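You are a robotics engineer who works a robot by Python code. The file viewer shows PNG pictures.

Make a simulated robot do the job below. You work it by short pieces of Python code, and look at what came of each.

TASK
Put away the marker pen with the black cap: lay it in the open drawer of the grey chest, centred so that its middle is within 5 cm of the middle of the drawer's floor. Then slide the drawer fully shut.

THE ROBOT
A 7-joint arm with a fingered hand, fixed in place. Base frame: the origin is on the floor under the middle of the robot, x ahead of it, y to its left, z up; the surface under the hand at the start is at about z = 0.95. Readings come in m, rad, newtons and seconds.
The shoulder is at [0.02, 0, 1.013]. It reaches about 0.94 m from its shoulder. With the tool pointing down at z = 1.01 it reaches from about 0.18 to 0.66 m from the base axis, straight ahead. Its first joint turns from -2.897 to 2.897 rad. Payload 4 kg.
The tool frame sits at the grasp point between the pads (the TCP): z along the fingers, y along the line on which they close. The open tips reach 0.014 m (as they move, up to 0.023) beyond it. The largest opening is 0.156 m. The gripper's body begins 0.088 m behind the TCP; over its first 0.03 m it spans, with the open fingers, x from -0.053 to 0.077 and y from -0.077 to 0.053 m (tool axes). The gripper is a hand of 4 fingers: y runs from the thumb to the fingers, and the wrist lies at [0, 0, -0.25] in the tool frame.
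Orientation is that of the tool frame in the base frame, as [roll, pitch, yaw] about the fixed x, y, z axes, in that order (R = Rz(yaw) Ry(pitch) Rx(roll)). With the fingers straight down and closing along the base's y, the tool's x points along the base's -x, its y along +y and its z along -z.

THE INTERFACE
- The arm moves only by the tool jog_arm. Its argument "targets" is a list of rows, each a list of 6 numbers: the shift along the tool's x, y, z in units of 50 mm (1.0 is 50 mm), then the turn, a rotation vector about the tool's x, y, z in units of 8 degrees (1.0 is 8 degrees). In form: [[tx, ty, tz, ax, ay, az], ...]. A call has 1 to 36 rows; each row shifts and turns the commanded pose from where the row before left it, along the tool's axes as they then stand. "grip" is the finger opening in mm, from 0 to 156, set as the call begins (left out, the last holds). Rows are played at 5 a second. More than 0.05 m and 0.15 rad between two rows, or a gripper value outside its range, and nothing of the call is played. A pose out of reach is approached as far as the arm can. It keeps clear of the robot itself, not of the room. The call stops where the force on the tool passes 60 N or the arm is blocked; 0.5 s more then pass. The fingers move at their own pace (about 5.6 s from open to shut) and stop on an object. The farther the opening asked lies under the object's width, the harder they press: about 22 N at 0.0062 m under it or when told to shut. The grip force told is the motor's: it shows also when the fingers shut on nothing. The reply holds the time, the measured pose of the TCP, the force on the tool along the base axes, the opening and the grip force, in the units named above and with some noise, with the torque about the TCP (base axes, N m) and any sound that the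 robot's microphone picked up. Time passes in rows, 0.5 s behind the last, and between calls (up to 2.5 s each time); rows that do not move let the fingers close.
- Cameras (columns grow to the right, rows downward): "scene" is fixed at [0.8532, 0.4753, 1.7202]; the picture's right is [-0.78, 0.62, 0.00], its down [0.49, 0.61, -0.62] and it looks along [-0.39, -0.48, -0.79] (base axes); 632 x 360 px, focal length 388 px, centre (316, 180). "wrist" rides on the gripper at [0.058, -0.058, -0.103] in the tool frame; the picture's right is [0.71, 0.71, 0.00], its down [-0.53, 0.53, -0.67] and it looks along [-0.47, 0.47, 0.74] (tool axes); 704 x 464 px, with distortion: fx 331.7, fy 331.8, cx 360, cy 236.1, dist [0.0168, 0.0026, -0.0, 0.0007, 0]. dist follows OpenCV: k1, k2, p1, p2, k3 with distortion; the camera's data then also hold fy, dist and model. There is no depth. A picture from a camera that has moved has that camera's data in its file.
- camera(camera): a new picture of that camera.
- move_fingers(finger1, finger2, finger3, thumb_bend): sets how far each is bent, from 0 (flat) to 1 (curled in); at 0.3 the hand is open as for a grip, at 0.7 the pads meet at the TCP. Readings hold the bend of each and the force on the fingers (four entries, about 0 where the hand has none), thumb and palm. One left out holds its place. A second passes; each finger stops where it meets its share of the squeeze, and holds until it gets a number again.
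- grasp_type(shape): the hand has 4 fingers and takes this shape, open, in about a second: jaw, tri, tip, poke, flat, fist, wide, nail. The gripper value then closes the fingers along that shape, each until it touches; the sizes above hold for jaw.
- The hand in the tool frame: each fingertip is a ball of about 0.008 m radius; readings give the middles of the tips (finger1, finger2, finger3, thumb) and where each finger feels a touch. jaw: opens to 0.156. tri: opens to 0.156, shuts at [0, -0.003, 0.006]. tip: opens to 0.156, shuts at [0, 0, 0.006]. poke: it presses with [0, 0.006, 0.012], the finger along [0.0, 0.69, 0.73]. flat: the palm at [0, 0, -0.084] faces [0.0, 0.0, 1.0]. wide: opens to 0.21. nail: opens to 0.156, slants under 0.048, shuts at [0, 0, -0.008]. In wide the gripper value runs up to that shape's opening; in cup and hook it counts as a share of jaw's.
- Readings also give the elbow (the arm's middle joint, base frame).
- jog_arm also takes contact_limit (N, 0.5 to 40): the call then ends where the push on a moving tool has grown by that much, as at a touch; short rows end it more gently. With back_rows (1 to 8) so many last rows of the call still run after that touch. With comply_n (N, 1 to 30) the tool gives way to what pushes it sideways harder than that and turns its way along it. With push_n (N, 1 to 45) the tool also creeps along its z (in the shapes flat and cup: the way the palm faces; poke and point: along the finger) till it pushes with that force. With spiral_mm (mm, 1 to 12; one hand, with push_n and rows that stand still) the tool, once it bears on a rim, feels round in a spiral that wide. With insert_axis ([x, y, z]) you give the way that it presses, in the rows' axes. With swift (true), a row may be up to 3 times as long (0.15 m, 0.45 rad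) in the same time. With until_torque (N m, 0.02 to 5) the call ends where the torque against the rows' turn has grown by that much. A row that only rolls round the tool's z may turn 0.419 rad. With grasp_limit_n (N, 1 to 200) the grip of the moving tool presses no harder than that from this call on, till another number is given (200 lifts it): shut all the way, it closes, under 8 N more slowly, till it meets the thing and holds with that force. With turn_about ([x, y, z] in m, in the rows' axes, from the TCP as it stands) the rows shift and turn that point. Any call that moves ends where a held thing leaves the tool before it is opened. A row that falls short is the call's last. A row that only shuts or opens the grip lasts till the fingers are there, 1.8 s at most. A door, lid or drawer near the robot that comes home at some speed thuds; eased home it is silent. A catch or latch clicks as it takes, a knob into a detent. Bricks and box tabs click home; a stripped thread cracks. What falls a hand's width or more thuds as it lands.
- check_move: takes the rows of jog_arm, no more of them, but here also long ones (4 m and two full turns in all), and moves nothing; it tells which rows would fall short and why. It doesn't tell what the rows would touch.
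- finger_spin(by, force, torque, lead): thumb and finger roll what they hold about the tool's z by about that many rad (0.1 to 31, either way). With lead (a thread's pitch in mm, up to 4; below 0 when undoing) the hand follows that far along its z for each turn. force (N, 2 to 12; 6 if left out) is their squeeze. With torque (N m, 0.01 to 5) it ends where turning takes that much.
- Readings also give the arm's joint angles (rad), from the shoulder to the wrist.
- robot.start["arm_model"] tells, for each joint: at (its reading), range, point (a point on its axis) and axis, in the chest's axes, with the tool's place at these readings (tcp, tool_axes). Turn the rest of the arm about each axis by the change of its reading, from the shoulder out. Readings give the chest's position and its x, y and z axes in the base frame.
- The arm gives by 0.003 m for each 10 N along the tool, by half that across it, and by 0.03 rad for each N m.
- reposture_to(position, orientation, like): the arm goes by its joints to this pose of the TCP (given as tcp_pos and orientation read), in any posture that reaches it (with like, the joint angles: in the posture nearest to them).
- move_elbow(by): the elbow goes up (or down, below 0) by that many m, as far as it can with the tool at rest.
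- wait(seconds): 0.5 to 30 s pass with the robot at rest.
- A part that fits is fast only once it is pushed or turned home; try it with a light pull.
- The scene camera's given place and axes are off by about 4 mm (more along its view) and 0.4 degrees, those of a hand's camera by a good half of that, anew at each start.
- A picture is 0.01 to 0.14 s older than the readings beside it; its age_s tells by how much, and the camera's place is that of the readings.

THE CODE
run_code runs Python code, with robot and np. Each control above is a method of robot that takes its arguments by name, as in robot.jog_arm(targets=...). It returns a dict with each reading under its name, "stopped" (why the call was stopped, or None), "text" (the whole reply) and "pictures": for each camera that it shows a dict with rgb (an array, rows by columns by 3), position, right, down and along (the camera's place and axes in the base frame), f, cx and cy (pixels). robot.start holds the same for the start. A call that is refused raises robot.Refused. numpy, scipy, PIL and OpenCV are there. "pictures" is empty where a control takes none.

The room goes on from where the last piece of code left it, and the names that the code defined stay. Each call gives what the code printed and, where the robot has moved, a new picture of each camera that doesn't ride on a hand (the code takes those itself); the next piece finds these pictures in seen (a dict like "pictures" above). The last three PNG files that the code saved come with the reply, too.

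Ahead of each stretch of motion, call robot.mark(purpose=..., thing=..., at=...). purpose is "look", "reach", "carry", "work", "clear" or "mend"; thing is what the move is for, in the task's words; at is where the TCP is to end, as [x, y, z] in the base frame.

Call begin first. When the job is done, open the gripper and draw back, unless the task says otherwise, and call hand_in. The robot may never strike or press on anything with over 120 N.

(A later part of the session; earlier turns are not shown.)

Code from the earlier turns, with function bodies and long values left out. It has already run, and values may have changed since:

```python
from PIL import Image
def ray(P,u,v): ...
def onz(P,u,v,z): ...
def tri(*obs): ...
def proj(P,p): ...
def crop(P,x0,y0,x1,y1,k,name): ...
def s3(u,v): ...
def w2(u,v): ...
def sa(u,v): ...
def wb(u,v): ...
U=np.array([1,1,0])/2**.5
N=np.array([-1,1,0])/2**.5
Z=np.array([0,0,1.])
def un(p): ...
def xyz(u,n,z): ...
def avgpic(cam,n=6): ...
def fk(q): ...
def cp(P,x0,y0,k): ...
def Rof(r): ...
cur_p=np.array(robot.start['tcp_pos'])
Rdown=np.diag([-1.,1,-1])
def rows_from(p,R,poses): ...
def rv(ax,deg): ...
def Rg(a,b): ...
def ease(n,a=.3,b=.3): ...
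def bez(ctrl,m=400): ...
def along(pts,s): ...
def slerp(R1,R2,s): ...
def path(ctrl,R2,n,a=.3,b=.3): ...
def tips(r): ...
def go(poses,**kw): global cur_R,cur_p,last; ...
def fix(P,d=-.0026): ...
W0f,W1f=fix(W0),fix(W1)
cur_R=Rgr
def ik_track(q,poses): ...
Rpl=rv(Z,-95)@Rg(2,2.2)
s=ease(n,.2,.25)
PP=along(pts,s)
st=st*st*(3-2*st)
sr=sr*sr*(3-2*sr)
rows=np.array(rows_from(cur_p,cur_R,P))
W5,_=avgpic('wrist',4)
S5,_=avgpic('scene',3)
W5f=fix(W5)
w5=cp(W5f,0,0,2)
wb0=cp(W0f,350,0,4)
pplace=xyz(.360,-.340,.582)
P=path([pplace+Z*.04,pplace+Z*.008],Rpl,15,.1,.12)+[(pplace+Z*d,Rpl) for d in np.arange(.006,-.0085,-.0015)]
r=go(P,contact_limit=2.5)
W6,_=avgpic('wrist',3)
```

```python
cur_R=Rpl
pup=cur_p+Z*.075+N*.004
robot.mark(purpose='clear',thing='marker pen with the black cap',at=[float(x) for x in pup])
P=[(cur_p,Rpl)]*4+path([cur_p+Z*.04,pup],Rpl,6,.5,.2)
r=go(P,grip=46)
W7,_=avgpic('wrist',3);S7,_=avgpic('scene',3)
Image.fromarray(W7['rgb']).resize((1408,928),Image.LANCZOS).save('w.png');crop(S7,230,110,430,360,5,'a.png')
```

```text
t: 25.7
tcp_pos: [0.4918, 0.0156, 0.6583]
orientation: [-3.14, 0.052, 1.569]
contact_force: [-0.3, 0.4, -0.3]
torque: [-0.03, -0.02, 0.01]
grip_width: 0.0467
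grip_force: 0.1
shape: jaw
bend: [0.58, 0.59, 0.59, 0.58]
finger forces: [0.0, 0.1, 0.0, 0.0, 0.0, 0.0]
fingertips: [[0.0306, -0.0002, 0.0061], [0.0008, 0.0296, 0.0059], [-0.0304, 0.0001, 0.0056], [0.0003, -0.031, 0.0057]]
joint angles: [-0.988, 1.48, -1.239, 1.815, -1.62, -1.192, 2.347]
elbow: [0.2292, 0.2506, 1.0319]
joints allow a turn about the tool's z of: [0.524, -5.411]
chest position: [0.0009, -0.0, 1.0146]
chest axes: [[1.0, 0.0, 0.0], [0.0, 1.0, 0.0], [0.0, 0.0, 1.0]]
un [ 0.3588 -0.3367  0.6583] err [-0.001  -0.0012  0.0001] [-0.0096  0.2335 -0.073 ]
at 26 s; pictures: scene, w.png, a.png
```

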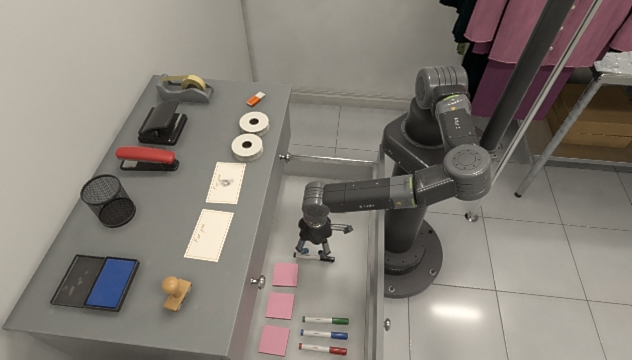

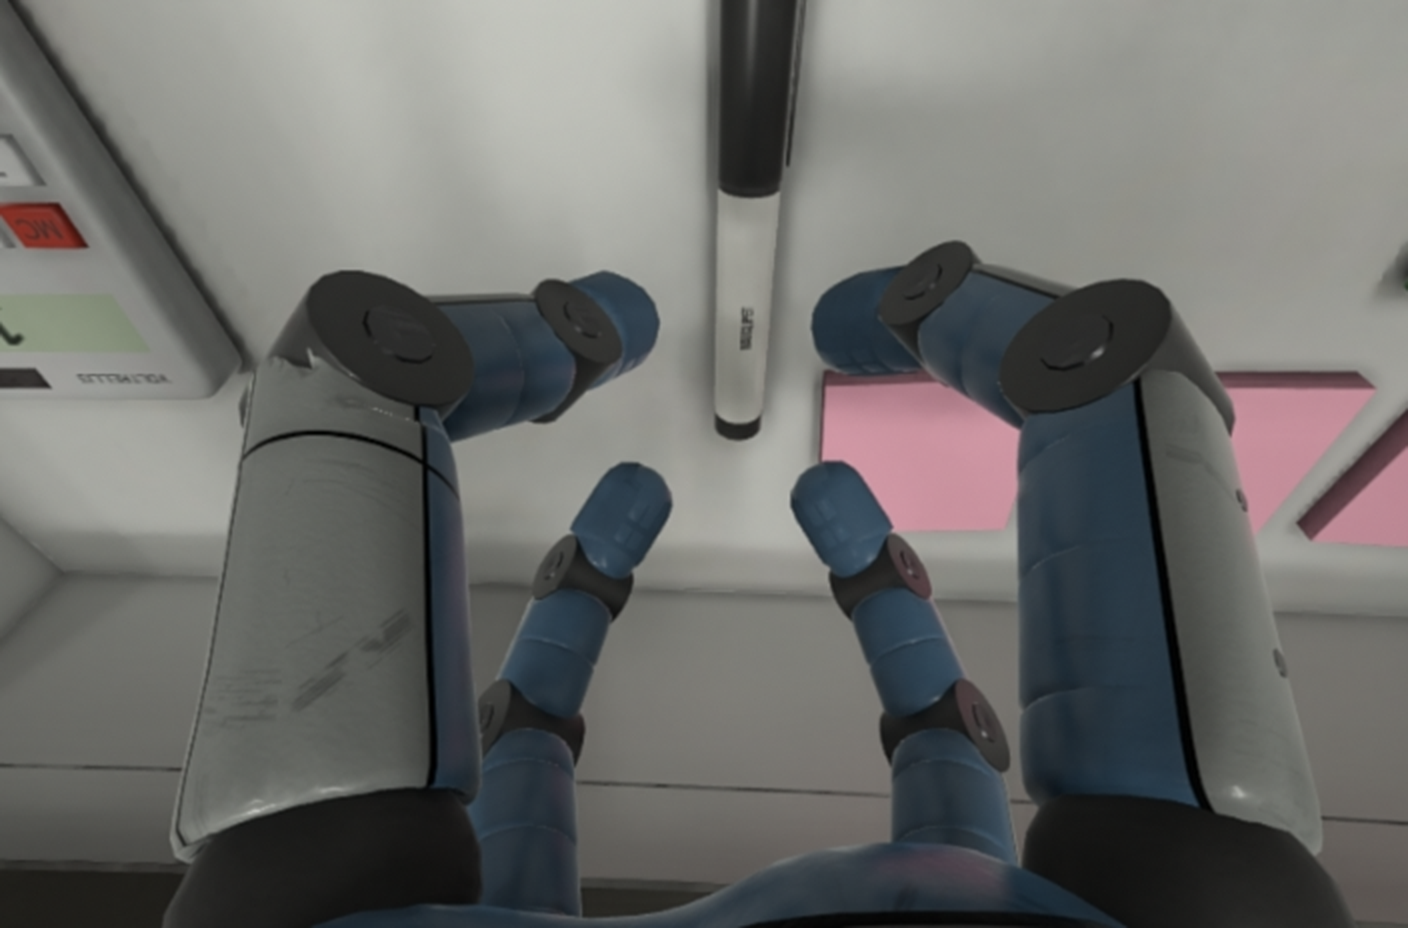

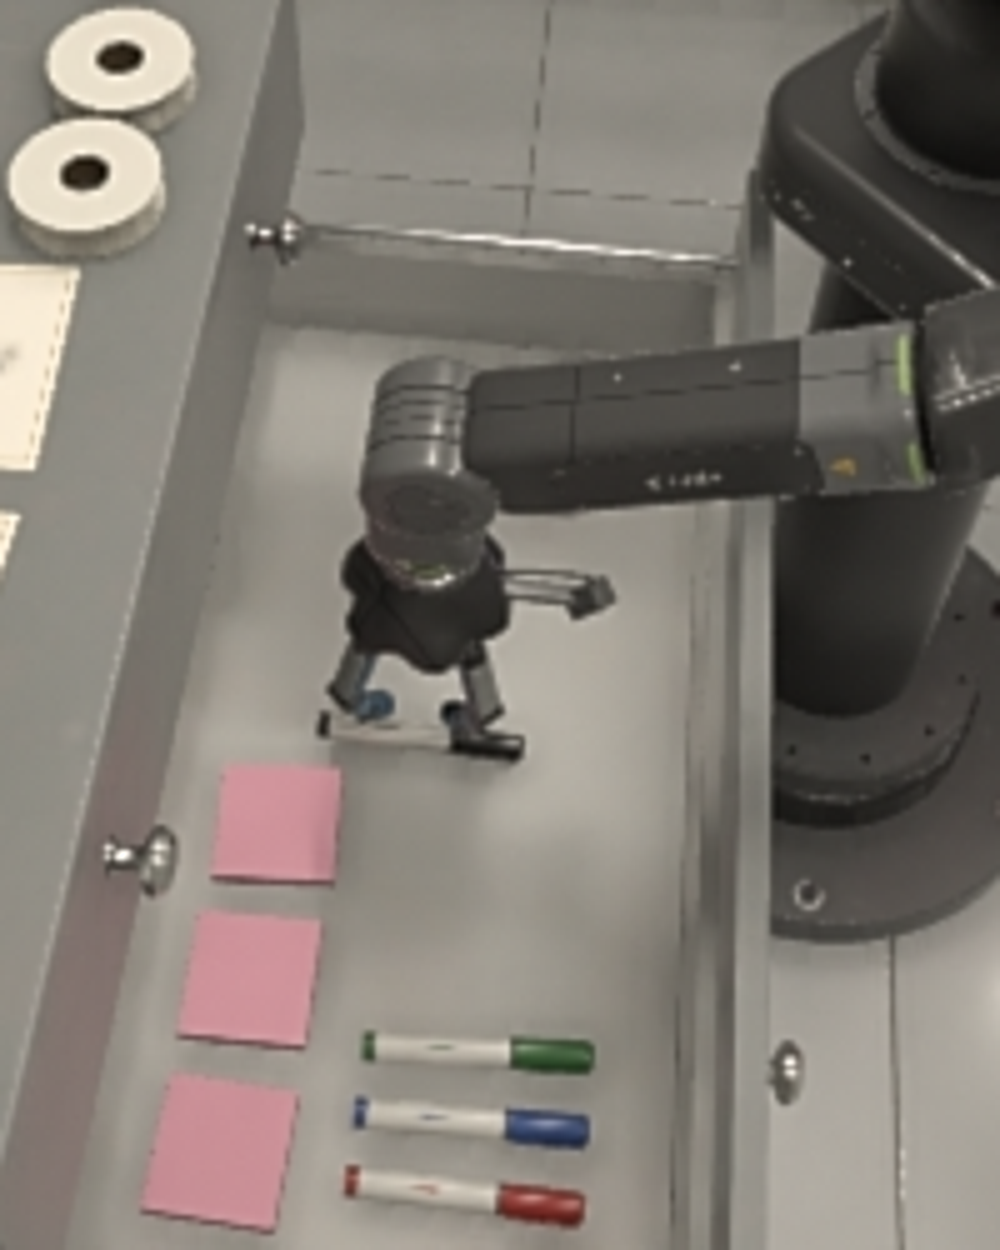

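```python
W7f=fix(W7);w7=cp(W7f,0,0,2);s7=cp(S7,230,110,5)
print('wrist tail',un(onz(*w7(737,425),.573)),'join',un(onz(*w7(749,180),.573)))
a,b=onz(*s7(320,724),.573),onz(*s7(523,747),.573);print('scene mid',un((a+b)/2),np.linalg.norm(a-b))
print('silver pole foot',onz(*s3(1415,650),0),'rack leg',onz(*s3(1555,585),0))
for z in (.75,.8,.85): print('post',onz(*s3(1462,442),z),'axis',onz(*s3(1282,395),z),'plate corners',onz(*s3(1335,545),z),onz(*s3(1160,425),z))
def Rp(th,yaw=0): return rv(Z,yaw)@rv(U,-th)@rv(Z,-90)@Rdown
print(un(Rp(60)[:,2]))
def mk(u,th,yaw=0,n=20):
    pe=xyz(u,-.095,.69)
    pts=bez([cur_p,xyz(.36,-.335,.82),xyz(.38,-.24,.85),xyz(u,-.06,.87),xyz(u,-.045,.74),pe])
    s=ease(n,.2,.25);PP=along(pts,s)
    sr=np.clip((s-.12)/.75,0,1);sr=sr*sr*(3-2*sr)
    return [(p,slerp(cur_R,Rp(th,yaw),a)) for p,a in zip(PP,sr)]
for u,th,yaw in [(.37,55,0),(.42,55,0),(.42,60,0),(.45,55,0)]:
    P=mk(u,th,yaw);P2=[(xyz(u,nn,.69),P[-1][1]) for nn in np.linspace(-.11,-.46,12)]
    Q=ik_track(last['joint angles'],P+P2)
    print(u,th,yaw,robot.check_move(targets=rows_from(cur_p,cur_R,P+P2))['text'].split('\n')[0])
    for i in (9,13,16,19,25,31): print('  ',Q[i].round(2),'elbow',fk(Q[i])[2][3],'wrist',fk(Q[i])[2][5])
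```

```text
wrist tail [ 0.3597 -0.4039  0.573 ] join [ 0.3615 -0.3182  0.573 ]
scene mid [ 0.3567 -0.3403  0.573 ] 0.13328400776929095
silver pole foot [-0.4796  0.1125  0.    ] rack leg [-0.7947  0.1834  0.    ]
post [-0.1696  0.1278  0.75  ] axis [-0.067  -0.0505  0.75  ] plate corners [0.06   0.1352 0.75  ] [ 0.0801 -0.1052  0.75  ]
post [-0.1169  0.1457  0.8   ] axis [-0.0196 -0.0234  0.8   ] plate corners [0.1009 0.1527 0.8   ] [ 0.1199 -0.0753  0.8   ]
post [-0.0642  0.1637  0.85  ] axis [0.0278 0.0037 0.85  ] plate corners [0.1418 0.1703 0.85  ] [ 0.1598 -0.0454  0.85  ]
[-0.    -0.866 -0.5  ]
0.37 55 0 would fall short: row 10, 11, 12, 13, 14, 15, 16, 17, 18 (row 10: the arm would meet the robot's body; short by 0.017 m and 0.07 rad; another posture of the arm reaches the last pose)
   [-1.84  1.54 -1.63  2.25 -1.86 -1.12  2.78] elbow [-0.0298  0.3237  1.0265] wrist [0.3184 0.2112 1.0396]
   [-2.31  1.88 -1.51  2.2  -2.02 -1.17  3.37] elbow [-0.1617  0.2533  0.9121] wrist [0.194  0.3315 0.9504]
   [-2.4   1.99 -1.34  2.09 -1.98 -1.17  3.59] elbow [-0.1721  0.2247  0.872 ] wrist [0.1712 0.352  0.865 ]
   [-2.38  2.03 -1.27  2.07 -1.92 -1.12  3.6 ] elbow [-0.1629  0.2239  0.859 ] wrist [0.1837 0.3394 0.8336]
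   [-1.98  2.1  -1.26  2.13 -1.59 -0.84  3.15] elbow [-0.0558  0.2672  0.8394] wrist [0.3068 0.2164 0.8335]
   [-1.34  2.19 -1.46  1.89 -1.23 -0.74  2.7 ] elbow [0.1157 0.2476 0.8212] wrist [0.4418 0.0814 0.8335]
0.42 55 0 would fall short: row 10, 11, 12, 13, 14, 15, 16, 17, 18, 19, 20 (row 10: the arm would meet the robot's body; short by 0.008 m and 0.035 rad; another posture of the arm reaches the last pose)
   [-1.81  1.54 -1.63  2.19 -1.87 -1.13  2.81] elbow [-0.0208  0.325   1.0252] wrist [0.331  0.2244 1.0397]
   [-2.2   1.88 -1.55  2.07 -2.03 -1.18  3.39] elbow [-0.131   0.273   0.9129] wrist [0.2229 0.3596 0.9509]
   [-2.25  2.01 -1.43  1.93 -2.   -1.19  3.6 ] elbow [-0.1341  0.2518  0.871 ] wrist [0.2062 0.3871 0.8653]
   [-2.22  2.05 -1.37  1.91 -1.95 -1.14  3.62] elbow [-0.1243  0.2496  0.8575] wrist [0.2191 0.3748 0.8336]
   [-1.85  2.08 -1.36  1.96 -1.71 -0.85  3.24] elbow [-0.0227  0.2798  0.8481] wrist [0.3422 0.2517 0.8335]
   [-1.27  2.08 -1.48  1.73 -1.45 -0.67  2.85] elbow [0.1401 0.2587 0.852 ] wrist [0.4772 0.1167 0.8335]
0.42 60 0 would fall short: row 10, 11, 12, 13, 14, 15, 16, 17, 18, 19, 20 (row 10: the arm would meet the robot's body; short by 0.018 m and 0.087 rad; another posture of the arm reaches the last pose)
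   [-1.84  1.57 -1.63  2.19 -1.87 -1.11  2.84] elbow [-0.0298  0.324   1.0147] wrist [0.324  0.2314 1.0336]
   [-2.22  1.94 -1.54  2.05 -2.07 -1.19  3.45] elbow [-0.1344  0.2636  0.8947] wrist [0.2143 0.3681 0.9345]
   [-2.27  2.07 -1.43  1.89 -2.05 -1.21  3.67] elbow [-0.1342  0.2411  0.8537] wrist [0.1979 0.3954 0.8469]
   [-2.25  2.11 -1.37  1.87 -2.   -1.17  3.7 ] elbow [-0.1245  0.2379  0.8404] wrist [0.2108 0.3831 0.8152]
   [-1.9   2.15 -1.35  1.94 -1.77 -0.86  3.36] elbow [-0.0321  0.265   0.8277] wrist [0.3339 0.26   0.8151]
   [-1.31  2.15 -1.48  1.72 -1.51 -0.63  2.97] elbow [0.1257 0.2518 0.8322] wrist [0.4689 0.125  0.8151]
0.45 55 0 would fall short: row 10, 11, 12, 13, 14, 15, 16, 17, 18, 20 (row 10: the arm would meet the robot's body; short by 0.007 m and 0.035 rad; another posture of the arm reaches the last pose)
   [-1.79  1.54 -1.63  2.15 -1.88 -1.14  2.83] elbow [-0.0158  0.3257  1.0243] wrist [0.3382 0.2331 1.0398]
   [-2.13  1.88 -1.58  1.99 -2.04 -1.19  3.4 ] elbow [-0.1121  0.2831  0.9141] wrist [0.2402 0.3762 0.9514]
   [-2.15  2.01 -1.48  1.83 -2.02 -1.2   3.62] elbow [-0.1102  0.2656  0.8721] wrist [0.2271 0.4082 0.8658]
   [-2.13  2.05 -1.43  1.8  -1.97 -1.15  3.64] elbow [-0.0999  0.2626  0.8583] wrist [0.2403 0.396  0.8336]
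   [-1.78  2.07 -1.41  1.86 -1.77 -0.87  3.3 ] elbow [-0.0022  0.2847  0.8526] wrist [0.3634 0.2729 0.8335]
   [-1.22  2.04 -1.5   1.62 -1.58 -0.66  2.96] elbow [0.154  0.2588 0.8634] wrist [0.4984 0.1379 0.8335]
at 26 s; pictures: scene
```

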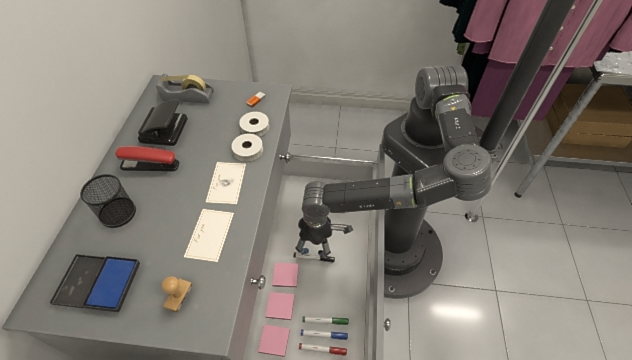

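```python
def Rp(th,yaw=0,roll=0): return rv(Z,yaw)@rv(U,-th)@rv(Z,-90+roll)@Rdown
def mk(u,th,yaw=0,roll=0,n=22,zp=.695):
    pe=xyz(u,-.098,zp)
    pts=bez([cur_p,xyz(.37,-.335,.81),xyz(u-.02,-.25,.84),xyz(u,-.07,.86),xyz(u,-.06,.74),pe])
    s=ease(n,.2,.25);PP=along(pts,s)
    sr=np.clip((s-.1)/.85,0,1);sr=sr*sr*(3-2*sr)
    return [(p,slerp(cur_R,Rp(th,yaw,roll),a)) for p,a in zip(PP,sr)]
for u,th,yaw,roll in [(.42,52,0,60),(.42,52,0,90),(.48,52,0,60),(.48,52,0,90),(.51,52,0,60),(.51,52,0,90),(.45,55,-20,60),(.45,55,-20,90),(.48,55,-15,90),(.48,55,-20,90),(.43,58,-25,90),(.5,52,-10,90)]:
    P=mk(u,th,yaw,roll);P2=[(xyz(u,nn,.695),P[-1][1]) for nn in np.linspace(-.11,-.46,12)]
    Q=ik_track(last['joint angles'],P+P2)
    print(u,th,yaw,roll,un(P[-1][1][:,2]),robot.check_move(targets=rows_from(cur_p,cur_R,P+P2))['text'].split('\n')[0])
    print('   min',Q.min(0).round(2),'max',Q.max(0).round(2),'elbow',fk(Q[21])[2][3],fk(Q[-1])[2][3])
```

```text
0.42 52 0 60 [-0.     -0.788  -0.6157] would fall short: row 13, 14, 15, 16, 17 (row 13: the arm would meet the robot's body; short by 0.022 m and 0.122 rad; another posture of the arm reaches the last pose)
   min [-2.19  1.37 -1.59  1.74 -2.11 -1.28  1.71] max [-0.99  1.89 -1.25  2.06 -1.58 -0.54  2.56] elbow [-0.1231  0.2739  0.9042] [0.1642 0.2784 0.9179]
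0.42 52 0 90 [-0.     -0.788  -0.6157] would fall short: row 13, 14, 15, 16, 17, 18, 19, 20, 21, 22, 23, 24, 25, 26 (row 13: the arm would meet the robot's body; short by 0.012 m and 0.087 rad; another posture of the arm reaches the last pose)
   min [-2.17  1.37 -1.57  1.74 -2.2  -1.29  1.21] max [-0.99  1.8  -1.24  2.02 -1.62 -0.4   2.37] elbow [-0.1209  0.2833  0.9279] [0.1789 0.282  0.9616]
0.48 52 0 60 [-0.     -0.788  -0.6157] would fall short: row 14, 15, 16, 17 (row 14: the arm would meet the robot's body; short by 0.025 m and 0.122 rad; another posture of the arm reaches the last pose)
   min [-2.02  1.37 -1.59  1.52 -2.14 -1.29  1.99] max [-0.99  1.9  -1.25  1.88 -1.62 -0.59  2.61] elbow [-0.0741  0.2939  0.9031] [0.1844 0.2677 0.92  ]
0.48 52 0 90 [-0.     -0.788  -0.6157] would fall short: row 14, 15, 16, 17, 18, 19, 20, 21, 22, 23, 24, 25 (row 14: the arm would meet the robot's body; short by 0.009 m and 0.052 rad; another posture of the arm reaches the last pose)
   min [-2.01  1.38 -1.56  1.52 -2.23 -1.31  1.51] max [-0.99  1.82 -1.25  1.84 -1.62 -0.52  2.39] elbow [-0.0726  0.3015  0.9242] [0.1916 0.2707 0.9447]
0.51 52 0 60 [-0.     -0.788  -0.6157] would fall short: row 15, 16, 17 (row 15: the arm would meet the robot's body; short by 0.025 m and 0.105 rad; another posture of the arm reaches the last pose)
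   min [-1.94  1.38 -1.59  1.39 -2.16 -1.29  2.11] max [-0.99  1.9  -1.25  1.84 -1.62 -0.64  2.64] elbow [-0.0478  0.3013  0.9035] [0.1967 0.2591 0.9183]
0.51 52 0 90 [-0.     -0.788  -0.6157] would fall short: row 15, 16, 17, 18, 19, 20, 21, 22, 23, 24 (row 15: the arm would meet the robot's body; short by 0.017 m and 0.087 rad; another posture of the arm reaches the last pose)
   min [-1.93  1.38 -1.56  1.39 -2.25 -1.31  1.63] max [-0.99  1.83 -1.25  1.84 -1.62 -0.58  2.41] elbow [-0.0466  0.3079  0.9229] [0.2019 0.262  0.9378]
0.45 55 -20 60 [-0.2802 -0.7698 -0.5736] would fall short: row 14, 15, 16, 17, 18, 19, 20, 21, 22 (row 14: the arm would meet the robot's body; short by 0.012 m and 0.052 rad; another posture of the arm reaches the last pose)
   min [-1.9   1.38 -1.59  1.32 -2.26 -1.41  2.35] max [-0.99  1.93 -1.25  1.87 -1.62 -0.91  2.9 ] elbow [-0.0352  0.3032  0.9019] [0.2018 0.247  0.8979]
0.45 55 -20 90 [-0.2802 -0.7698 -0.5736] would fall short: row 15, 16, 17 (row 15: the arm would meet the robot's body; short by 0.011 m and 0.052 rad; another posture of the arm reaches the last pose)
   min [-1.89  1.38 -1.56  1.32 -2.34 -1.38  2.04] max [-0.99  1.87 -1.25  1.85 -1.62 -0.87  2.42] elbow [-0.0335  0.3099  0.9211] [0.2055 0.251  0.9133]
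0.48 55 -15 90 [-0.212  -0.7912 -0.5736] would fall short: row 15, 16, 17 (row 15: the arm would meet the robot's body; short by 0.011 m and 0.052 rad; another posture of the arm reaches the last pose)
   min [-1.86  1.38 -1.56  1.26 -2.33 -1.36  2.01] max [-0.99  1.87 -1.25  1.84 -1.62 -0.83  2.43] elbow [-0.024   0.3106  0.9184] [0.2085 0.2493 0.9147]
0.48 55 -20 90 [-0.2802 -0.7698 -0.5736] would fall short: row 16, 17, 18 (row 16: the arm would meet the robot's body; short by 0.011 m and 0.052 rad; another posture of the arm reaches the last pose)
   min [-1.8   1.38 -1.56  1.16 -2.35 -1.42  2.12] max [-0.99  1.87 -1.25  1.84 -1.62 -0.94  2.45] elbow [-0.0052  0.3135  0.9211] [0.2219 0.2388 0.9152]
0.43 58 -25 90 [-0.3584 -0.7686 -0.5299] would fall short: row 15, 16, 17 (row 15: the arm would meet the robot's body; short by 0.012 m and 0.052 rad; another posture of the arm reaches the last pose)
   min [-1.89  1.38 -1.56  1.3  -2.37 -1.44  2.15] max [-0.99  1.91 -1.25  1.86 -1.62 -0.94  2.49] elbow [-0.0319  0.3085  0.9156] [0.2049 0.2471 0.9031]
0.5 52 -10 90 [-0.1368 -0.776  -0.6157] would fall short: row 16, 17, 18, 19, 20, 21, 22, 23 (row 16: the arm would meet the robot's body; short by 0.025 m and 0.105 rad; another posture of the arm reaches the last pose)
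   min [-1.85  1.38 -1.56  1.27 -2.29 -1.34  1.89] max [-0.99  1.83 -1.25  1.84 -1.62 -0.77  2.42] elbow [-0.023   0.3128  0.9253] [0.2129 0.2505 0.9268]
at 26 s; pictures: scene
```

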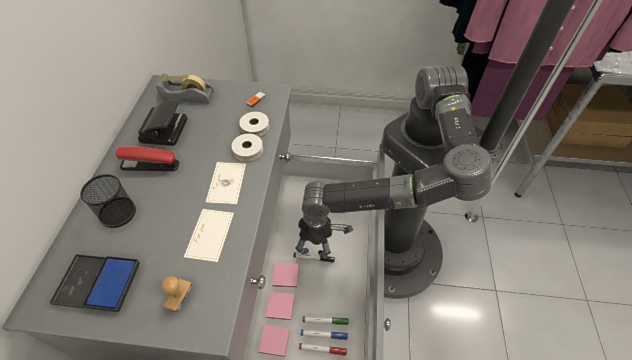

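```python
def raise_elbow(q,by):
    q=np.array(q,float);p,R,pts,_=fk(q);z0=pts[3][2]
    for it in range(400):
        pp,RR,pts,axs=fk(q)
        if pts[3][2]-z0>=by:break
        J=np.vstack([np.cross(axs,pp-pts).T,axs.T]);nv=np.linalg.svd(J)[2][-1]
        if fk(q+nv*.01)[2][3][2]<pts[3][2]:nv=-nv
        q=ik_track(q+nv*.01,[(p,R)])[0]
    return q
for by in (.08,.11,.14,.2):
    q=raise_elbow(last['joint angles'],by);print('by',by,q.round(2),fk(q)[2][3])
    for u,th,yaw,roll in [(.40,52,0,0),(.40,52,0,45),(.40,52,0,90),(.44,55,0,45),(.44,55,0,90)]:
        P=mk(u,th,yaw,roll);P2=[(xyz(u,nn,.695),P[-1][1]) for nn in np.linspace(-.11,-.46,12)]
        Q=ik_track(q,P+P2)
        print('  ',u,th,roll,'min',Q.min(0).round(2),'max',Q.max(0).round(2),'elbow',fk(Q[21])[2][3].round(2),fk(Q[-1])[2][3].round(2))
```

```text
by 0.08 [-0.85  1.2  -0.99  1.82 -1.9  -0.92  2.41] [0.2488 0.2132 1.1117]
   0.4 52 0 min [-2.21  1.01 -1.47  1.8  -2.24 -0.99  2.41] max [-0.85  1.73 -1.    2.21 -1.82 -0.23  3.68] elbow [-0.13  0.28  0.95] [0.19 0.28 1.01]
   0.4 52 45 min [-2.17  1.03 -1.43  1.8  -2.4  -1.    2.28] max [-0.85  1.61 -1.    2.14 -1.9  -0.11  3.  ] elbow [-0.12  0.29  0.99] [0.21 0.27 1.05]
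   0.4 52 90 min [-2.11  1.04 -1.37  1.8  -2.66 -1.01  1.85] max [-0.85  1.47 -0.98  2.08 -1.9  -0.09  2.47] elbow [-0.1   0.3   1.03] [0.22 0.26 1.06]
   0.44 55 45 min [-2.09  1.05 -1.41  1.67 -2.44 -1.    2.41] max [-0.85  1.68 -1.    2.02 -1.9  -0.25  3.07] elbow [-0.1   0.3   0.97] [0.2  0.28 1.  ]
   0.44 55 90 min [-2.03  1.06 -1.35  1.67 -2.67 -1.03  1.97] max [-0.85  1.54 -1.    1.94 -1.9  -0.2   2.5 ] elbow [-0.08  0.31  1.01] [0.21 0.27 1.02]
by 0.11 [-0.76  1.09 -0.86  1.82 -2.05 -0.8   2.47] [0.2572 0.1863 1.1418]
   0.4 52 0 min [-2.18  0.86 -1.41  1.8  -2.38 -0.88  2.47] max [-0.76  1.62 -0.87  2.21 -2.06 -0.12  3.77] elbow [-0.12  0.29  0.98] [0.21 0.27 1.04]
   0.4 52 45 min [-2.12  0.88 -1.34  1.8  -2.61 -0.89  2.47] max [-0.76  1.49 -0.87  2.14 -2.06 -0.09  3.14] elbow [-0.11  0.3   1.02] [0.21 0.26 1.06]
   0.4 52 90 min [-2.04  0.9  -1.26  1.8  -2.97 -0.91  2.13] max [-0.76  1.35 -0.87  2.08 -2.06 -0.08  2.57] elbow [-0.08  0.31  1.07] [0.22 0.26 1.06]
   0.44 55 45 min [-2.04  0.91 -1.32  1.67 -2.63 -0.9   2.47] max [-0.76  1.56 -0.87  2.02 -2.06 -0.21  3.19] elbow [-0.08  0.31  1.  ] [0.2  0.27 1.02]
   0.44 55 90 min [-1.97  0.93 -1.23  1.67 -2.96 -0.93  2.21] max [-0.76  1.45 -0.87  1.94 -2.06 -0.18  2.61] elbow [-0.06  0.32  1.04] [0.21 0.27 1.03]
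by 0.14 [-0.62  0.98 -0.68  1.82 -2.27 -0.68  2.59] [0.2661 0.1482 1.1713]
   0.4 52 0 min [-2.12  0.69 -1.31  1.8  -2.63 -0.77  2.6 ] max [-0.63  1.48 -0.69  2.21 -2.28 -0.09  3.93] elbow [-0.1   0.3   1.03] [0.22 0.26 1.06]
   0.4 52 45 min [-2.03  0.71 -1.22  1.8  -2.99 -0.77  2.6 ] max [-0.63  1.35 -0.69  2.14 -2.28 -0.08  3.37] elbow [-0.08  0.31  1.07] [0.22 0.26 1.07]
   0.4 52 90 min [-1.93  0.73 -1.1   1.8  -3.35 -0.81  2.49] max [-0.63  1.32 -0.69  2.08 -2.28 -0.08  2.83] elbow [-0.04  0.31  1.11] [0.22 0.25 1.07]
   0.44 55 45 min [-1.96  0.75 -1.18  1.67 -2.98 -0.8   2.6 ] max [-0.63  1.44 -0.69  2.02 -2.28 -0.18  3.4 ] elbow [-0.06  0.32  1.04] [0.21 0.26 1.03]
   0.44 55 90 min [-1.86  0.78 -1.06  1.67 -3.33 -0.85  2.53] max [-0.63  1.4  -0.69  1.94 -2.28 -0.18  2.84] elbow [-0.03  0.32  1.08] [0.22 0.26 1.05]
by 0.2 [-0.06  0.82  0.    1.82 -3.25 -0.52  3.3 ] [0.2827 0.016  1.2089]
   0.4 52 0 min [-1.29  0.33 -0.64  1.8  -4.59 -0.94  3.3 ] max [-0.06  1.11  0.01  2.21 -3.24 -0.31  5.12] elbow [0.11 0.26 1.19] [0.26 0.19 1.13]
   0.4 52 45 min [-1.16  0.37 -0.49  1.8  -4.71 -1.02  3.3 ] max [-0.06  1.04  0.01  2.14 -3.24 -0.42  4.39] elbow [0.14 0.25 1.19] [0.27 0.16 1.15]
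   0.4 52 90 min [-1.04  0.43 -0.36  1.8  -4.79 -1.09  3.3 ] max [-0.06  1.    0.09  2.08 -3.24 -0.52  3.65] elbow [0.16 0.24 1.19] [0.28 0.14 1.16]
   0.44 55 45 min [-1.18  0.44 -0.47  1.67 -4.55 -1.07  3.3 ] max [-0.06  1.11  0.01  2.02 -3.24 -0.5   4.3 ] elbow [0.14 0.26 1.17] [0.27 0.17 1.13]
   0.44 55 90 min [-1.06  0.49 -0.34  1.67 -4.66 -1.16  3.3 ] max [-0.06  1.07  0.05  1.94 -3.24 -0.52  3.57] elbow [0.16 0.25 1.17] [0.28 0.15 1.14]
at 26 s; pictures: none, as the robot has not moved
```

```python
Wt=dict(W7f);R7=Rof(last);p7=np.array(last['tcp_pos'])
Wt['position']=R7.T@(W7f['position']-p7)
for k in('right','down','along'):Wt[k]=R7.T@W7f[k]
for nm,px,xo in [('knuckle',(959,692),.0115),('distal',(877,530),.011)]:
    o,d=ray(*cp(Wt,0,0,2)(*px));print(nm,o+d*(xo-o[0])/d[0])
def mk(u,th,yaw,roll,n=22,zp=.705,dn=0):
    pe=xyz(u,-.103+dn,zp)
    pts=bez([cur_p,xyz(.375,-.335,.80),xyz(u-.02,-.25,.83),xyz(u,-.09+dn,.85),xyz(u,-.088+dn,.77),pe])
    s=ease(n,.2,.25);PP=along(pts,s)
    sr=np.clip((s-.05)/.95,0,1);sr=sr*sr*(3-2*sr)
    return [(p,slerp(cur_R,Rp(th,yaw,roll),a)) for p,a in zip(PP,sr)]
for u,th,yaw,roll in [(.42,42,0,60),(.46,42,0,60),(.49,42,0,60),(.49,42,0,80),(.44,48,-25,90),(.47,48,-25,90),(.47,50,-30,100),(.44,52,-35,110),(.48,52,-35,110),(.5,48,-20,90)]:
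    out=[]
    for dn in (0,.025):
        P=mk(u,th,yaw,roll,dn=dn);P2=[(xyz(u,nn,.705),slerp(P[-1][1],Rp(58,yaw/2,roll+yaw/2),min(1,a*1.3))) for nn,a in zip(np.linspace(-.11,-.46,12),np.linspace(0,1,12))]
        out.append(robot.check_move(targets=rows_from(cur_p,cur_R,P+P2))['text'].split('\n')[0][:50])
        if dn==0:Q=ik_track(last['joint angles'],P+P2)
    print(u,th,yaw,roll,un(P[-1][1][:,2]),out)
    print('   min',Q.min(0).round(2),'max',Q.max(0).round(2),'elbow',fk(Q[21])[2][3],fk(Q[-1])[2][3])
```

```text
knuckle [ 0.0115  0.045  -0.0403]
distal [ 0.011   0.0304 -0.011 ]
0.42 42 0 60 [-0.     -0.6691 -0.7431] ['would fall short: row 14, 15, 16, 17 (row 14: the ', 'would fall short: row 14, 15, 16, 17 (row 14: the ']
   min [-2.1   1.38 -1.58  1.75 -2.03 -1.26  1.84] max [-0.99  1.93 -1.24  2.07 -1.62 -0.49  2.36] elbow [-0.107   0.2955  0.9503] [0.1464 0.2787 0.8961]
0.46 42 0 60 [-0.     -0.6691 -0.7431] ['would fall short: row 15, 16, 17 (row 15: the arm ', 'would fall short: row 15, 16, 17 (row 15: the arm ']
   min [-2.    1.38 -1.57  1.61 -2.05 -1.27  2.02] max [-0.99  1.94 -1.24  1.94 -1.62 -0.54  2.4 ] elbow [-0.0764  0.3063  0.9476] [0.16   0.2721 0.8961]
0.49 42 0 60 [-0.     -0.6691 -0.7431] ['would fall short: row 16, 17, 18 (row 16: the arm ', 'would fall short: row 16, 17, 18 (row 16: the arm ']
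   min [-1.92  1.38 -1.57  1.49 -2.07 -1.28  2.14] max [-0.99  1.95 -1.25  1.86 -1.62 -0.59  2.44] elbow [-0.0524  0.3125  0.9459] [0.1722 0.2651 0.8951]
0.49 42 0 80 [-0.     -0.6691 -0.7431] ['would fall short: row 16, 17, 18 (row 16: the arm ', 'would fall short: row 16, 17, 18 (row 16: the arm ']
   min [-1.91  1.39 -1.55  1.49 -2.12 -1.29  1.81] max [-0.99  1.91 -1.25  1.84 -1.62 -0.56  2.37] elbow [-0.0508  0.3154  0.9591] [0.1751 0.2681 0.9061]
0.44 48 -25 90 [-0.3141 -0.6735 -0.6691] ['would fall short: row 17, 18 (row 17: the arm woul', 'would fall short: row 16, 17 (row 16: the arm woul']
   min [-1.84  1.39 -1.55  1.5  -2.27 -1.39  2.09] max [-0.99  1.91 -1.24  1.84 -1.62 -0.71  2.39] elbow [-0.0253  0.318   0.9479] [0.176  0.2656 0.9014]
0.47 48 -25 90 [-0.3141 -0.6735 -0.6691] ['every row is in reach', 'every row is in reach']
   min [-1.76  1.4  -1.55  1.37 -2.28 -1.42  2.17] max [-0.99  1.91 -1.25  1.83 -1.62 -0.77  2.41] elbow [0.0014 0.3204 0.9469] [0.1901 0.2572 0.9023]
0.47 50 -30 100 [-0.383  -0.6634 -0.6428] ['every row is in reach', 'every row is in reach']
   min [-1.7   1.4  -1.53  1.32 -2.34 -1.49  2.11] max [-0.99  1.89 -1.25  1.83 -1.62 -0.81  2.41] elbow [0.0208 0.3214 0.9493] [0.1975 0.2543 0.9074]
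0.44 52 -35 110 [-0.452  -0.6455 -0.6157] ['every row is in reach', 'every row is in reach']
   min [-1.72  1.4  -1.52  1.41 -2.38 -1.51  1.98] max [-0.99  1.87 -1.24  1.83 -1.62 -0.79  2.38] elbow [0.0135 0.3223 0.9539] [0.1903 0.261  0.9118]
0.48 52 -35 110 [-0.452  -0.6455 -0.6157] ['every row is in reach', 'every row is in reach']
   min [-1.6   1.4  -1.51  1.22 -2.39 -1.58  2.07] max [-0.99  1.87 -1.25  1.83 -1.62 -0.88  2.41] elbow [0.0525 0.3201 0.951 ] [0.211  0.2468 0.9131]
0.5 48 -20 90 [-0.2542 -0.6983 -0.6691] ['every row is in reach', 'every row is in reach']
   min [-1.72  1.4  -1.55  1.27 -2.28 -1.41  2.15] max [-0.99  1.91 -1.25  1.83 -1.62 -0.78  2.42] elbow [0.0126 0.3203 0.9444] [0.2003 0.2512 0.9047]
at 26 s; pictures: scene
```

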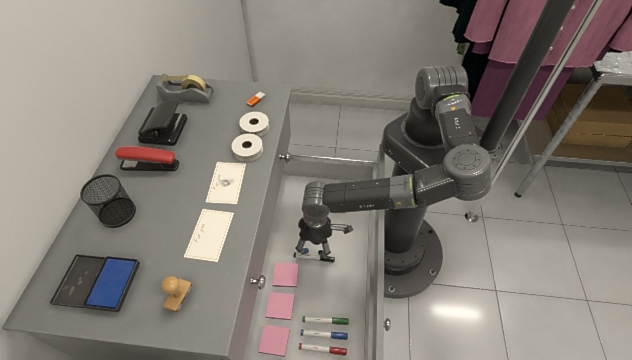

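```python
hp=[]
for d in ([1,0],[0,1],[-1,0],[0,-1]):
    for rr,zz,rad in ((.03,.006,.009),(.04,-.011,.012),(.052,-.04,.014),(.04,-.095,.02)): hp.append((np.array([d[0]*rr,d[1]*rr,zz]),rad))
hp+=[(np.array([.07,-.07,-.118]),.025),(np.array([0,0,-.12]),.065),(np.array([0,0,-.18]),.05),(np.array([0,0,-.25]),.065)]
def boxd(p,lo,hi): return np.linalg.norm(np.maximum(0,np.maximum(np.array(lo)-p,p-np.array(hi))))
def clr(P,lo,hi): return [round(float(min(boxd(un(p+R@h),lo,hi)-rad for h,rad in hp)),3) for p,R in P]
for u,th,yaw in [(.48,53,-27),(.49,53,-27),(.49,55,-30)]:
    best=min(np.arange(60,160,1.),key=lambda ro:abs(np.degrees(np.arctan2(*(Rp(th,yaw,ro).T@-N)[[1,0]]))+135))
    def mk2(dn=0,n=24):
        pe=xyz(u,-.100+dn,.70)
        pts=bez([cur_p,xyz(.375,-.33,.81),xyz(u-.02,-.25,.83),xyz(u,-.08+dn,.86),xyz(u,-.075+dn,.77),pe])
        s=ease(n,.2,.25);PP=along(pts,s)
        sr=np.clip((s-.02)/.96,0,1);sr=.5*sr+.5*sr*sr*(3-2*sr)
        return [(p,slerp(cur_R,Rp(th,yaw,best),a)) for p,a in zip(PP,sr)]
    out=[]
    for dn in (.02,0):
        P=mk2(dn);P2=[(xyz(u,nn,.70),P[-1][1]) for nn in np.linspace(-.11,-.46,12)]
        out.append(robot.check_move(targets=rows_from(cur_p,cur_R,P+P2))['text'].split('\n')[0][:70])
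    Q=ik_track(last['joint angles'],P+P2);rows=np.array(rows_from(cur_p,cur_R,P))
    print(u,th,yaw,best,P[-1][1].T@-N,out,np.linalg.norm(rows[:,3:],axis=1).max())
    print('   min',Q.min(0).round(2),'max',Q.max(0).round(2))
    print('   front',clr(P,(-.03,-.165,.54),(.77,-.134,.745)))
    print('   chest',min(clr(P,(-.03,-.9,.74),(.77,-.449,.95))),'knob',min(clr(P,(.55,-.136,.62),(.59,-.10,.66))),'upper knob',clr([(xyz(u,-.445,.7),P[-1][1])],(.55,-.47,.82),(.59,-.43,.86)))
```

```text
0.48 53 -27 130.0 [-0.499  -0.4946  0.7116] ['every row is in reach', 'every row is in reach'] 0.8994034955030352
   min [-1.68  1.42 -1.5   1.02 -2.43 -1.52  1.57] max [-0.89  1.78 -1.24  1.82 -1.62 -1.05  2.35]
   front [0.05, 0.054, 0.061, 0.072, 0.084, 0.093, 0.086, 0.079, 0.071, 0.063, 0.057, 0.052, 0.05, 0.043, 0.038, 0.032, 0.029, 0.03, 0.016, 0.013, 0.012, 0.009, 0.007, 0.006]
   chest 0.052 knob 0.047 upper knob [0.024]
0.49 53 -27 130.0 [-0.499  -0.4946  0.7116] ['every row is in reach', 'every row is in reach'] 0.8994034955030352
   min [-1.65  1.42 -1.5   0.95 -2.44 -1.54  1.59] max [-0.86  1.78 -1.24  1.82 -1.62 -1.08  2.35]
   front [0.05, 0.054, 0.061, 0.072, 0.084, 0.093, 0.086, 0.079, 0.071, 0.063, 0.057, 0.052, 0.05, 0.043, 0.039, 0.032, 0.029, 0.031, 0.017, 0.013, 0.012, 0.009, 0.007, 0.006]
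   chest 0.052 knob 0.04 upper knob [0.022]
0.49 55 -30 135.0 [-0.5    -0.4967  0.7094] ['every row is in reach', 'every row is in reach'] 0.9187632799602248
   min [-1.6   1.42 -1.49  0.85 -2.5  -1.59  1.6 ] max [-0.81  1.79 -1.24  1.82 -1.62 -1.16  2.35]
   front [0.05, 0.054, 0.061, 0.072, 0.085, 0.093, 0.086, 0.079, 0.071, 0.063, 0.058, 0.053, 0.051, 0.042, 0.038, 0.031, 0.029, 0.029, 0.015, 0.013, 0.012, 0.009, 0.007, 0.006]
   chest 0.052 knob 0.039 upper knob [0.022]
at 26 s; pictures: scene
```

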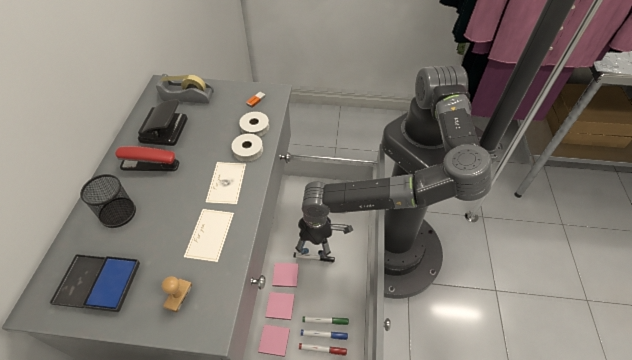

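```python
u,th,yaw,best=.47,53,-27,130
P=mk2(.008,22);Rpush=P[-1][1]
rows=np.array(rows_from(cur_p,cur_R,P));print(np.linalg.norm(rows[:,3:],axis=1).max(),np.linalg.norm(rows[:,:3],axis=1).max())
t=robot.check_move(targets=rows_from(cur_p,cur_R,P+[(xyz(u,nn,.70),Rpush) for nn in np.linspace(-.11,-.46,12)]))['text'];print(t)
assert t.startswith('every')
robot.mark(purpose='reach',thing='front of the open drawer',at=[float(x) for x in P[-1][0]])
r=go(P,grip=0,grasp_limit_n=200)
W8,_=avgpic('wrist',3);S8,_=avgpic('scene',3)
Image.fromarray(W8['rgb']).resize((1408,928),Image.LANCZOS).save('w.png');crop(S8,230,110,530,360,5,'a.png')
```

```text
0.980890558620007 0.489765706264831
every row is in reach
fingertips at the last pose, as now bent (base frame): [[0.629, -0.005, 0.694], [0.655, 0.021, 0.672], [0.689, 0.011, 0.698], [0.662, -0.015, 0.721]]
t: 31.1
tcp_pos: [0.3969, 0.2684, 0.6999]
orientation: [-2.223, 0.072, -2.881]
contact_force: [0.2, -0.4, 0.0]
torque: [0.01, 0.02, -0.02]
grip_width: 0.0
grip_force: 3.0
shape: jaw
bend: [0.68, 0.7, 0.68, 0.7]
finger forces: [0.1, 0.0, 0.1, 0.0, 0.0, 0.1]
fingertips: [[0.0107, -0.0001, 0.0071], [-0.001, 0.0074, 0.0074], [-0.0101, -0.0006, 0.0084], [-0.0001, -0.0066, 0.0074]]
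joint angles: [-1.642, 1.541, -1.103, 1.389, -2.674, -1.285, 2.016]
elbow: [0.0283, 0.3299, 1.0057]
joints allow a turn about the tool's z of: [0.0, -5.061]
chest position: [0.0009, -0.0, 1.0146]
chest axes: [[1.0, 0.0, 0.0], [0.0, 1.0, 0.0], [0.0, 0.0, 1.0]]
un [ 0.4704 -0.0909  0.6999] err [-0.0005  0.0011 -0.0001] [ 0.2885 -0.0616 -0.0365]
at 31 s; pictures: scene, w.png, a.png
```

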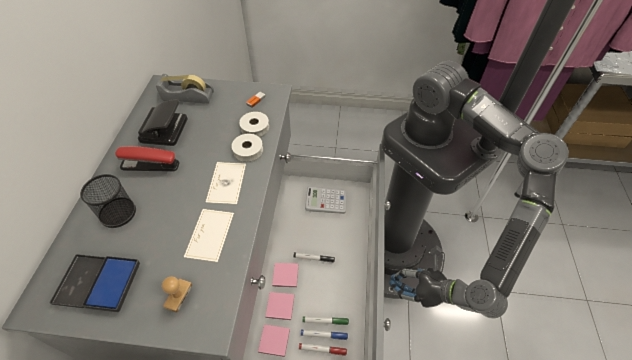

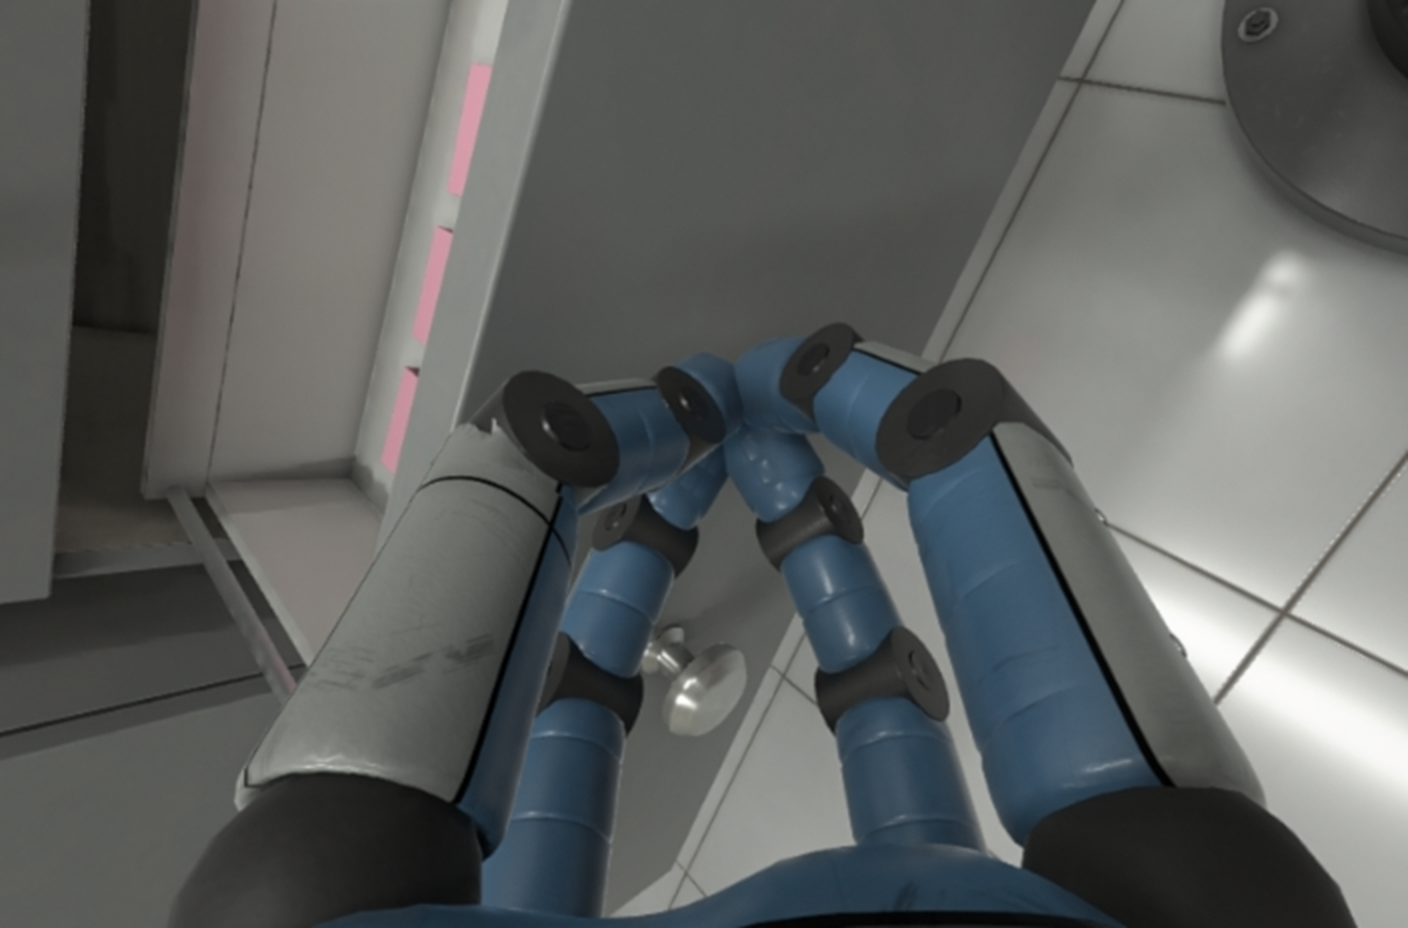

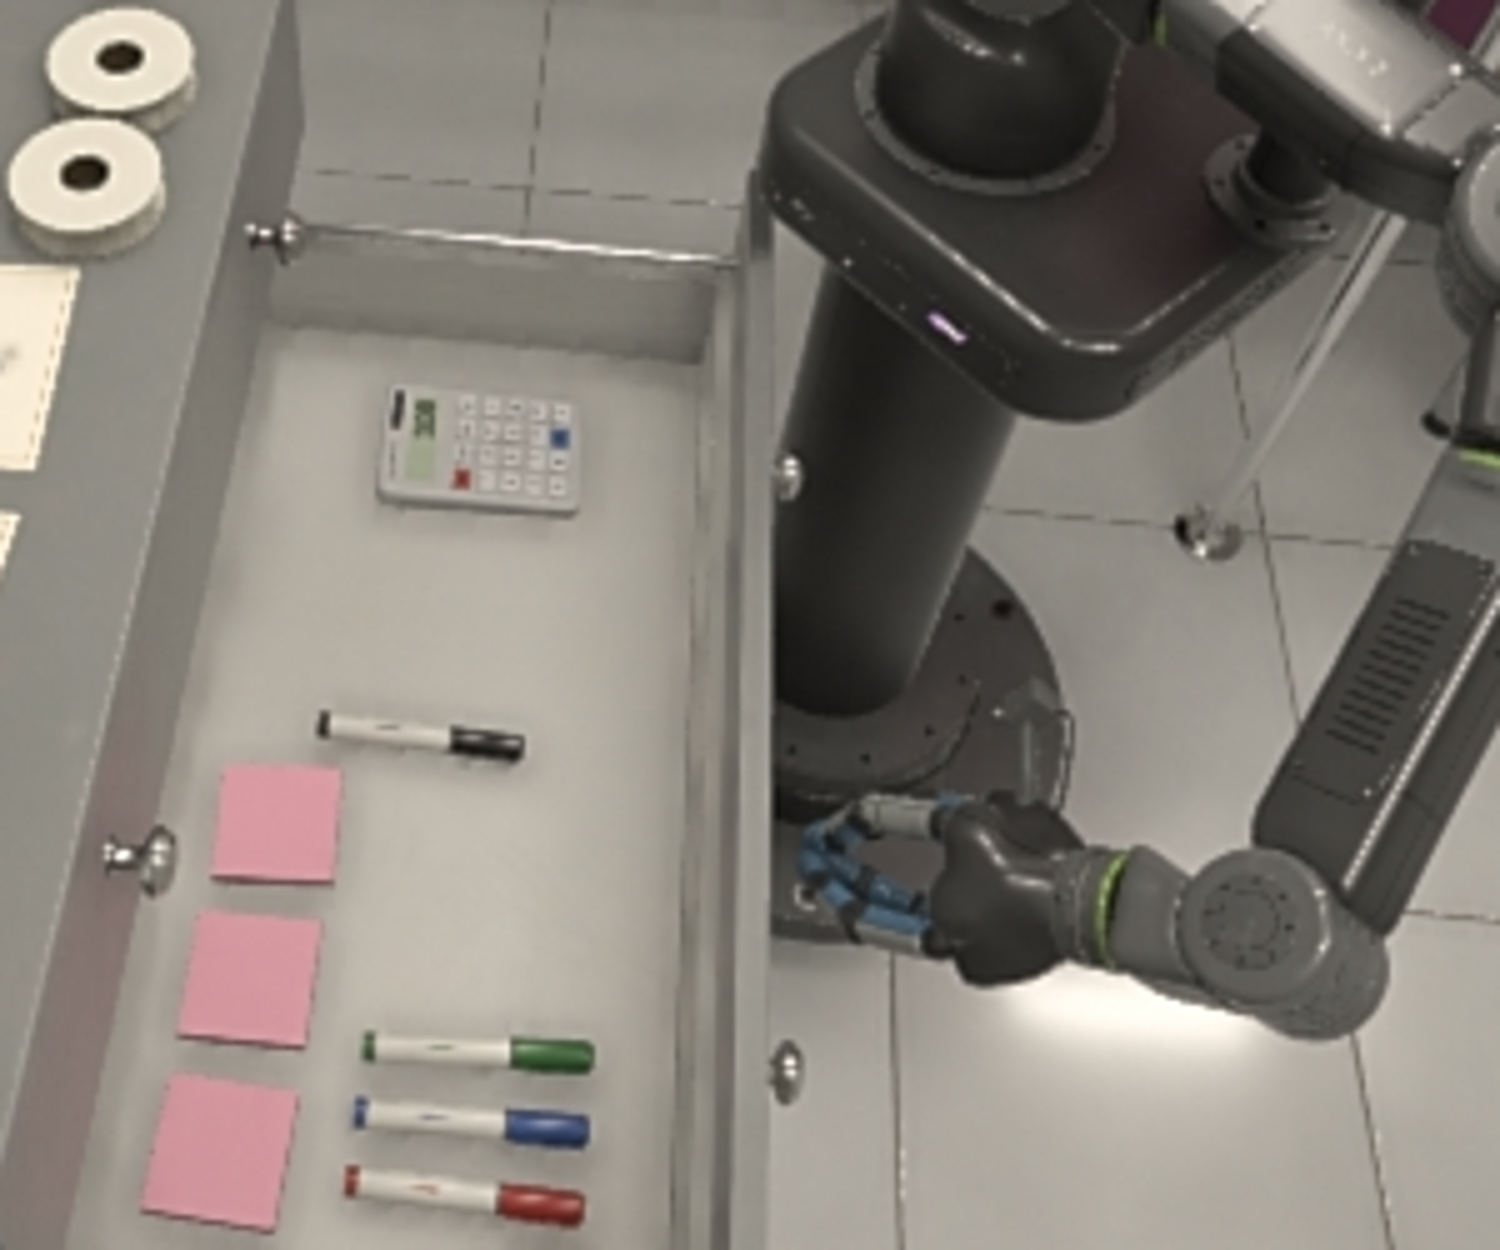

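```python
W8f=fix(W8);w8=cp(W8f,0,0,2)
o,d=ray(*w8(48,597));print('upper front corner',[un(o+d*(uu-o@U)/(d@U)) for uu in (.75,.765)])
print('front top edge',un(onz(*w8(570,5),.74)),un(onz(*w8(462,410),.74)))
robot.mark(purpose='work',thing='open drawer of the grey chest',at=[float(x) for x in xyz(.47,-.445,.70)])
st=np.array([4,7,7,6,6,6,7,9,11,13,15,16,16,16,16,16,16,16,16,16,16,15,14,12,10,8,5])/1000
nn=cur_p@N-np.cumsum(st);print(nn[-1])
P=[(xyz(.47,x,.70),Rpush) for x in nn]
t=robot.check_move(targets=rows_from(cur_p,cur_R,P+[(xyz(.47,-.46,.7),Rpush)]))['text'];assert t.startswith('every'),t
r=go(P)
W9,_=avgpic('wrist',3);S9,_=avgpic('scene',3)
Image.fromarray(W9['rgb']).resize((1408,928),Image.LANCZOS).save('w.png');crop(S9,200,110,450,360,5,'a.png')
```

```text
upper front corner [array([ 0.75  , -0.4537,  0.7379]), array([ 0.765 , -0.4744,  0.7346])]
front top edge [ 0.4142 -0.1201  0.74  ] [ 0.4791 -0.1204  0.74  ]
-0.40700000000000014
t: 36.9
tcp_pos: [0.6195, 0.0448, 0.6991]
orientation: [-2.223, 0.069, -2.88]
contact_force: [-2.4, 3.4, 0.1]
torque: [0.01, 0.03, 0.03]
grip_width: 0.0
grip_force: 21.4
shape: jaw
bend: [0.69, 0.7, 0.7, 0.7]
finger forces: [0.1, 0.0, 0.0, 0.0, 0.0, 0.1]
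fingertips: [[0.0085, -0.0004, 0.0075], [0.0011, 0.0059, 0.0076], [-0.0084, 0.0023, 0.0062], [0.0, -0.0052, 0.0064]]
joint angles: [-1.066, 1.735, -1.34, 1.22, -2.459, -1.014, 1.583]
elbow: [0.2089, 0.2632, 0.9539]
joints allow a turn about the tool's z of: [1.571, -4.712]
chest position: [0.0009, 0.0001, 1.0146]
chest axes: [[1.0, 0.0, 0.0], [0.0, 1.0, -0.0001], [0.0, 0.0001, 1.0]]
un [ 0.4697 -0.4064  0.6991] err [-0.0006  0.0003 -0.0009] [0.2441 0.1046 0.0204]
at 37 s; pictures: scene, w.png, a.png
```

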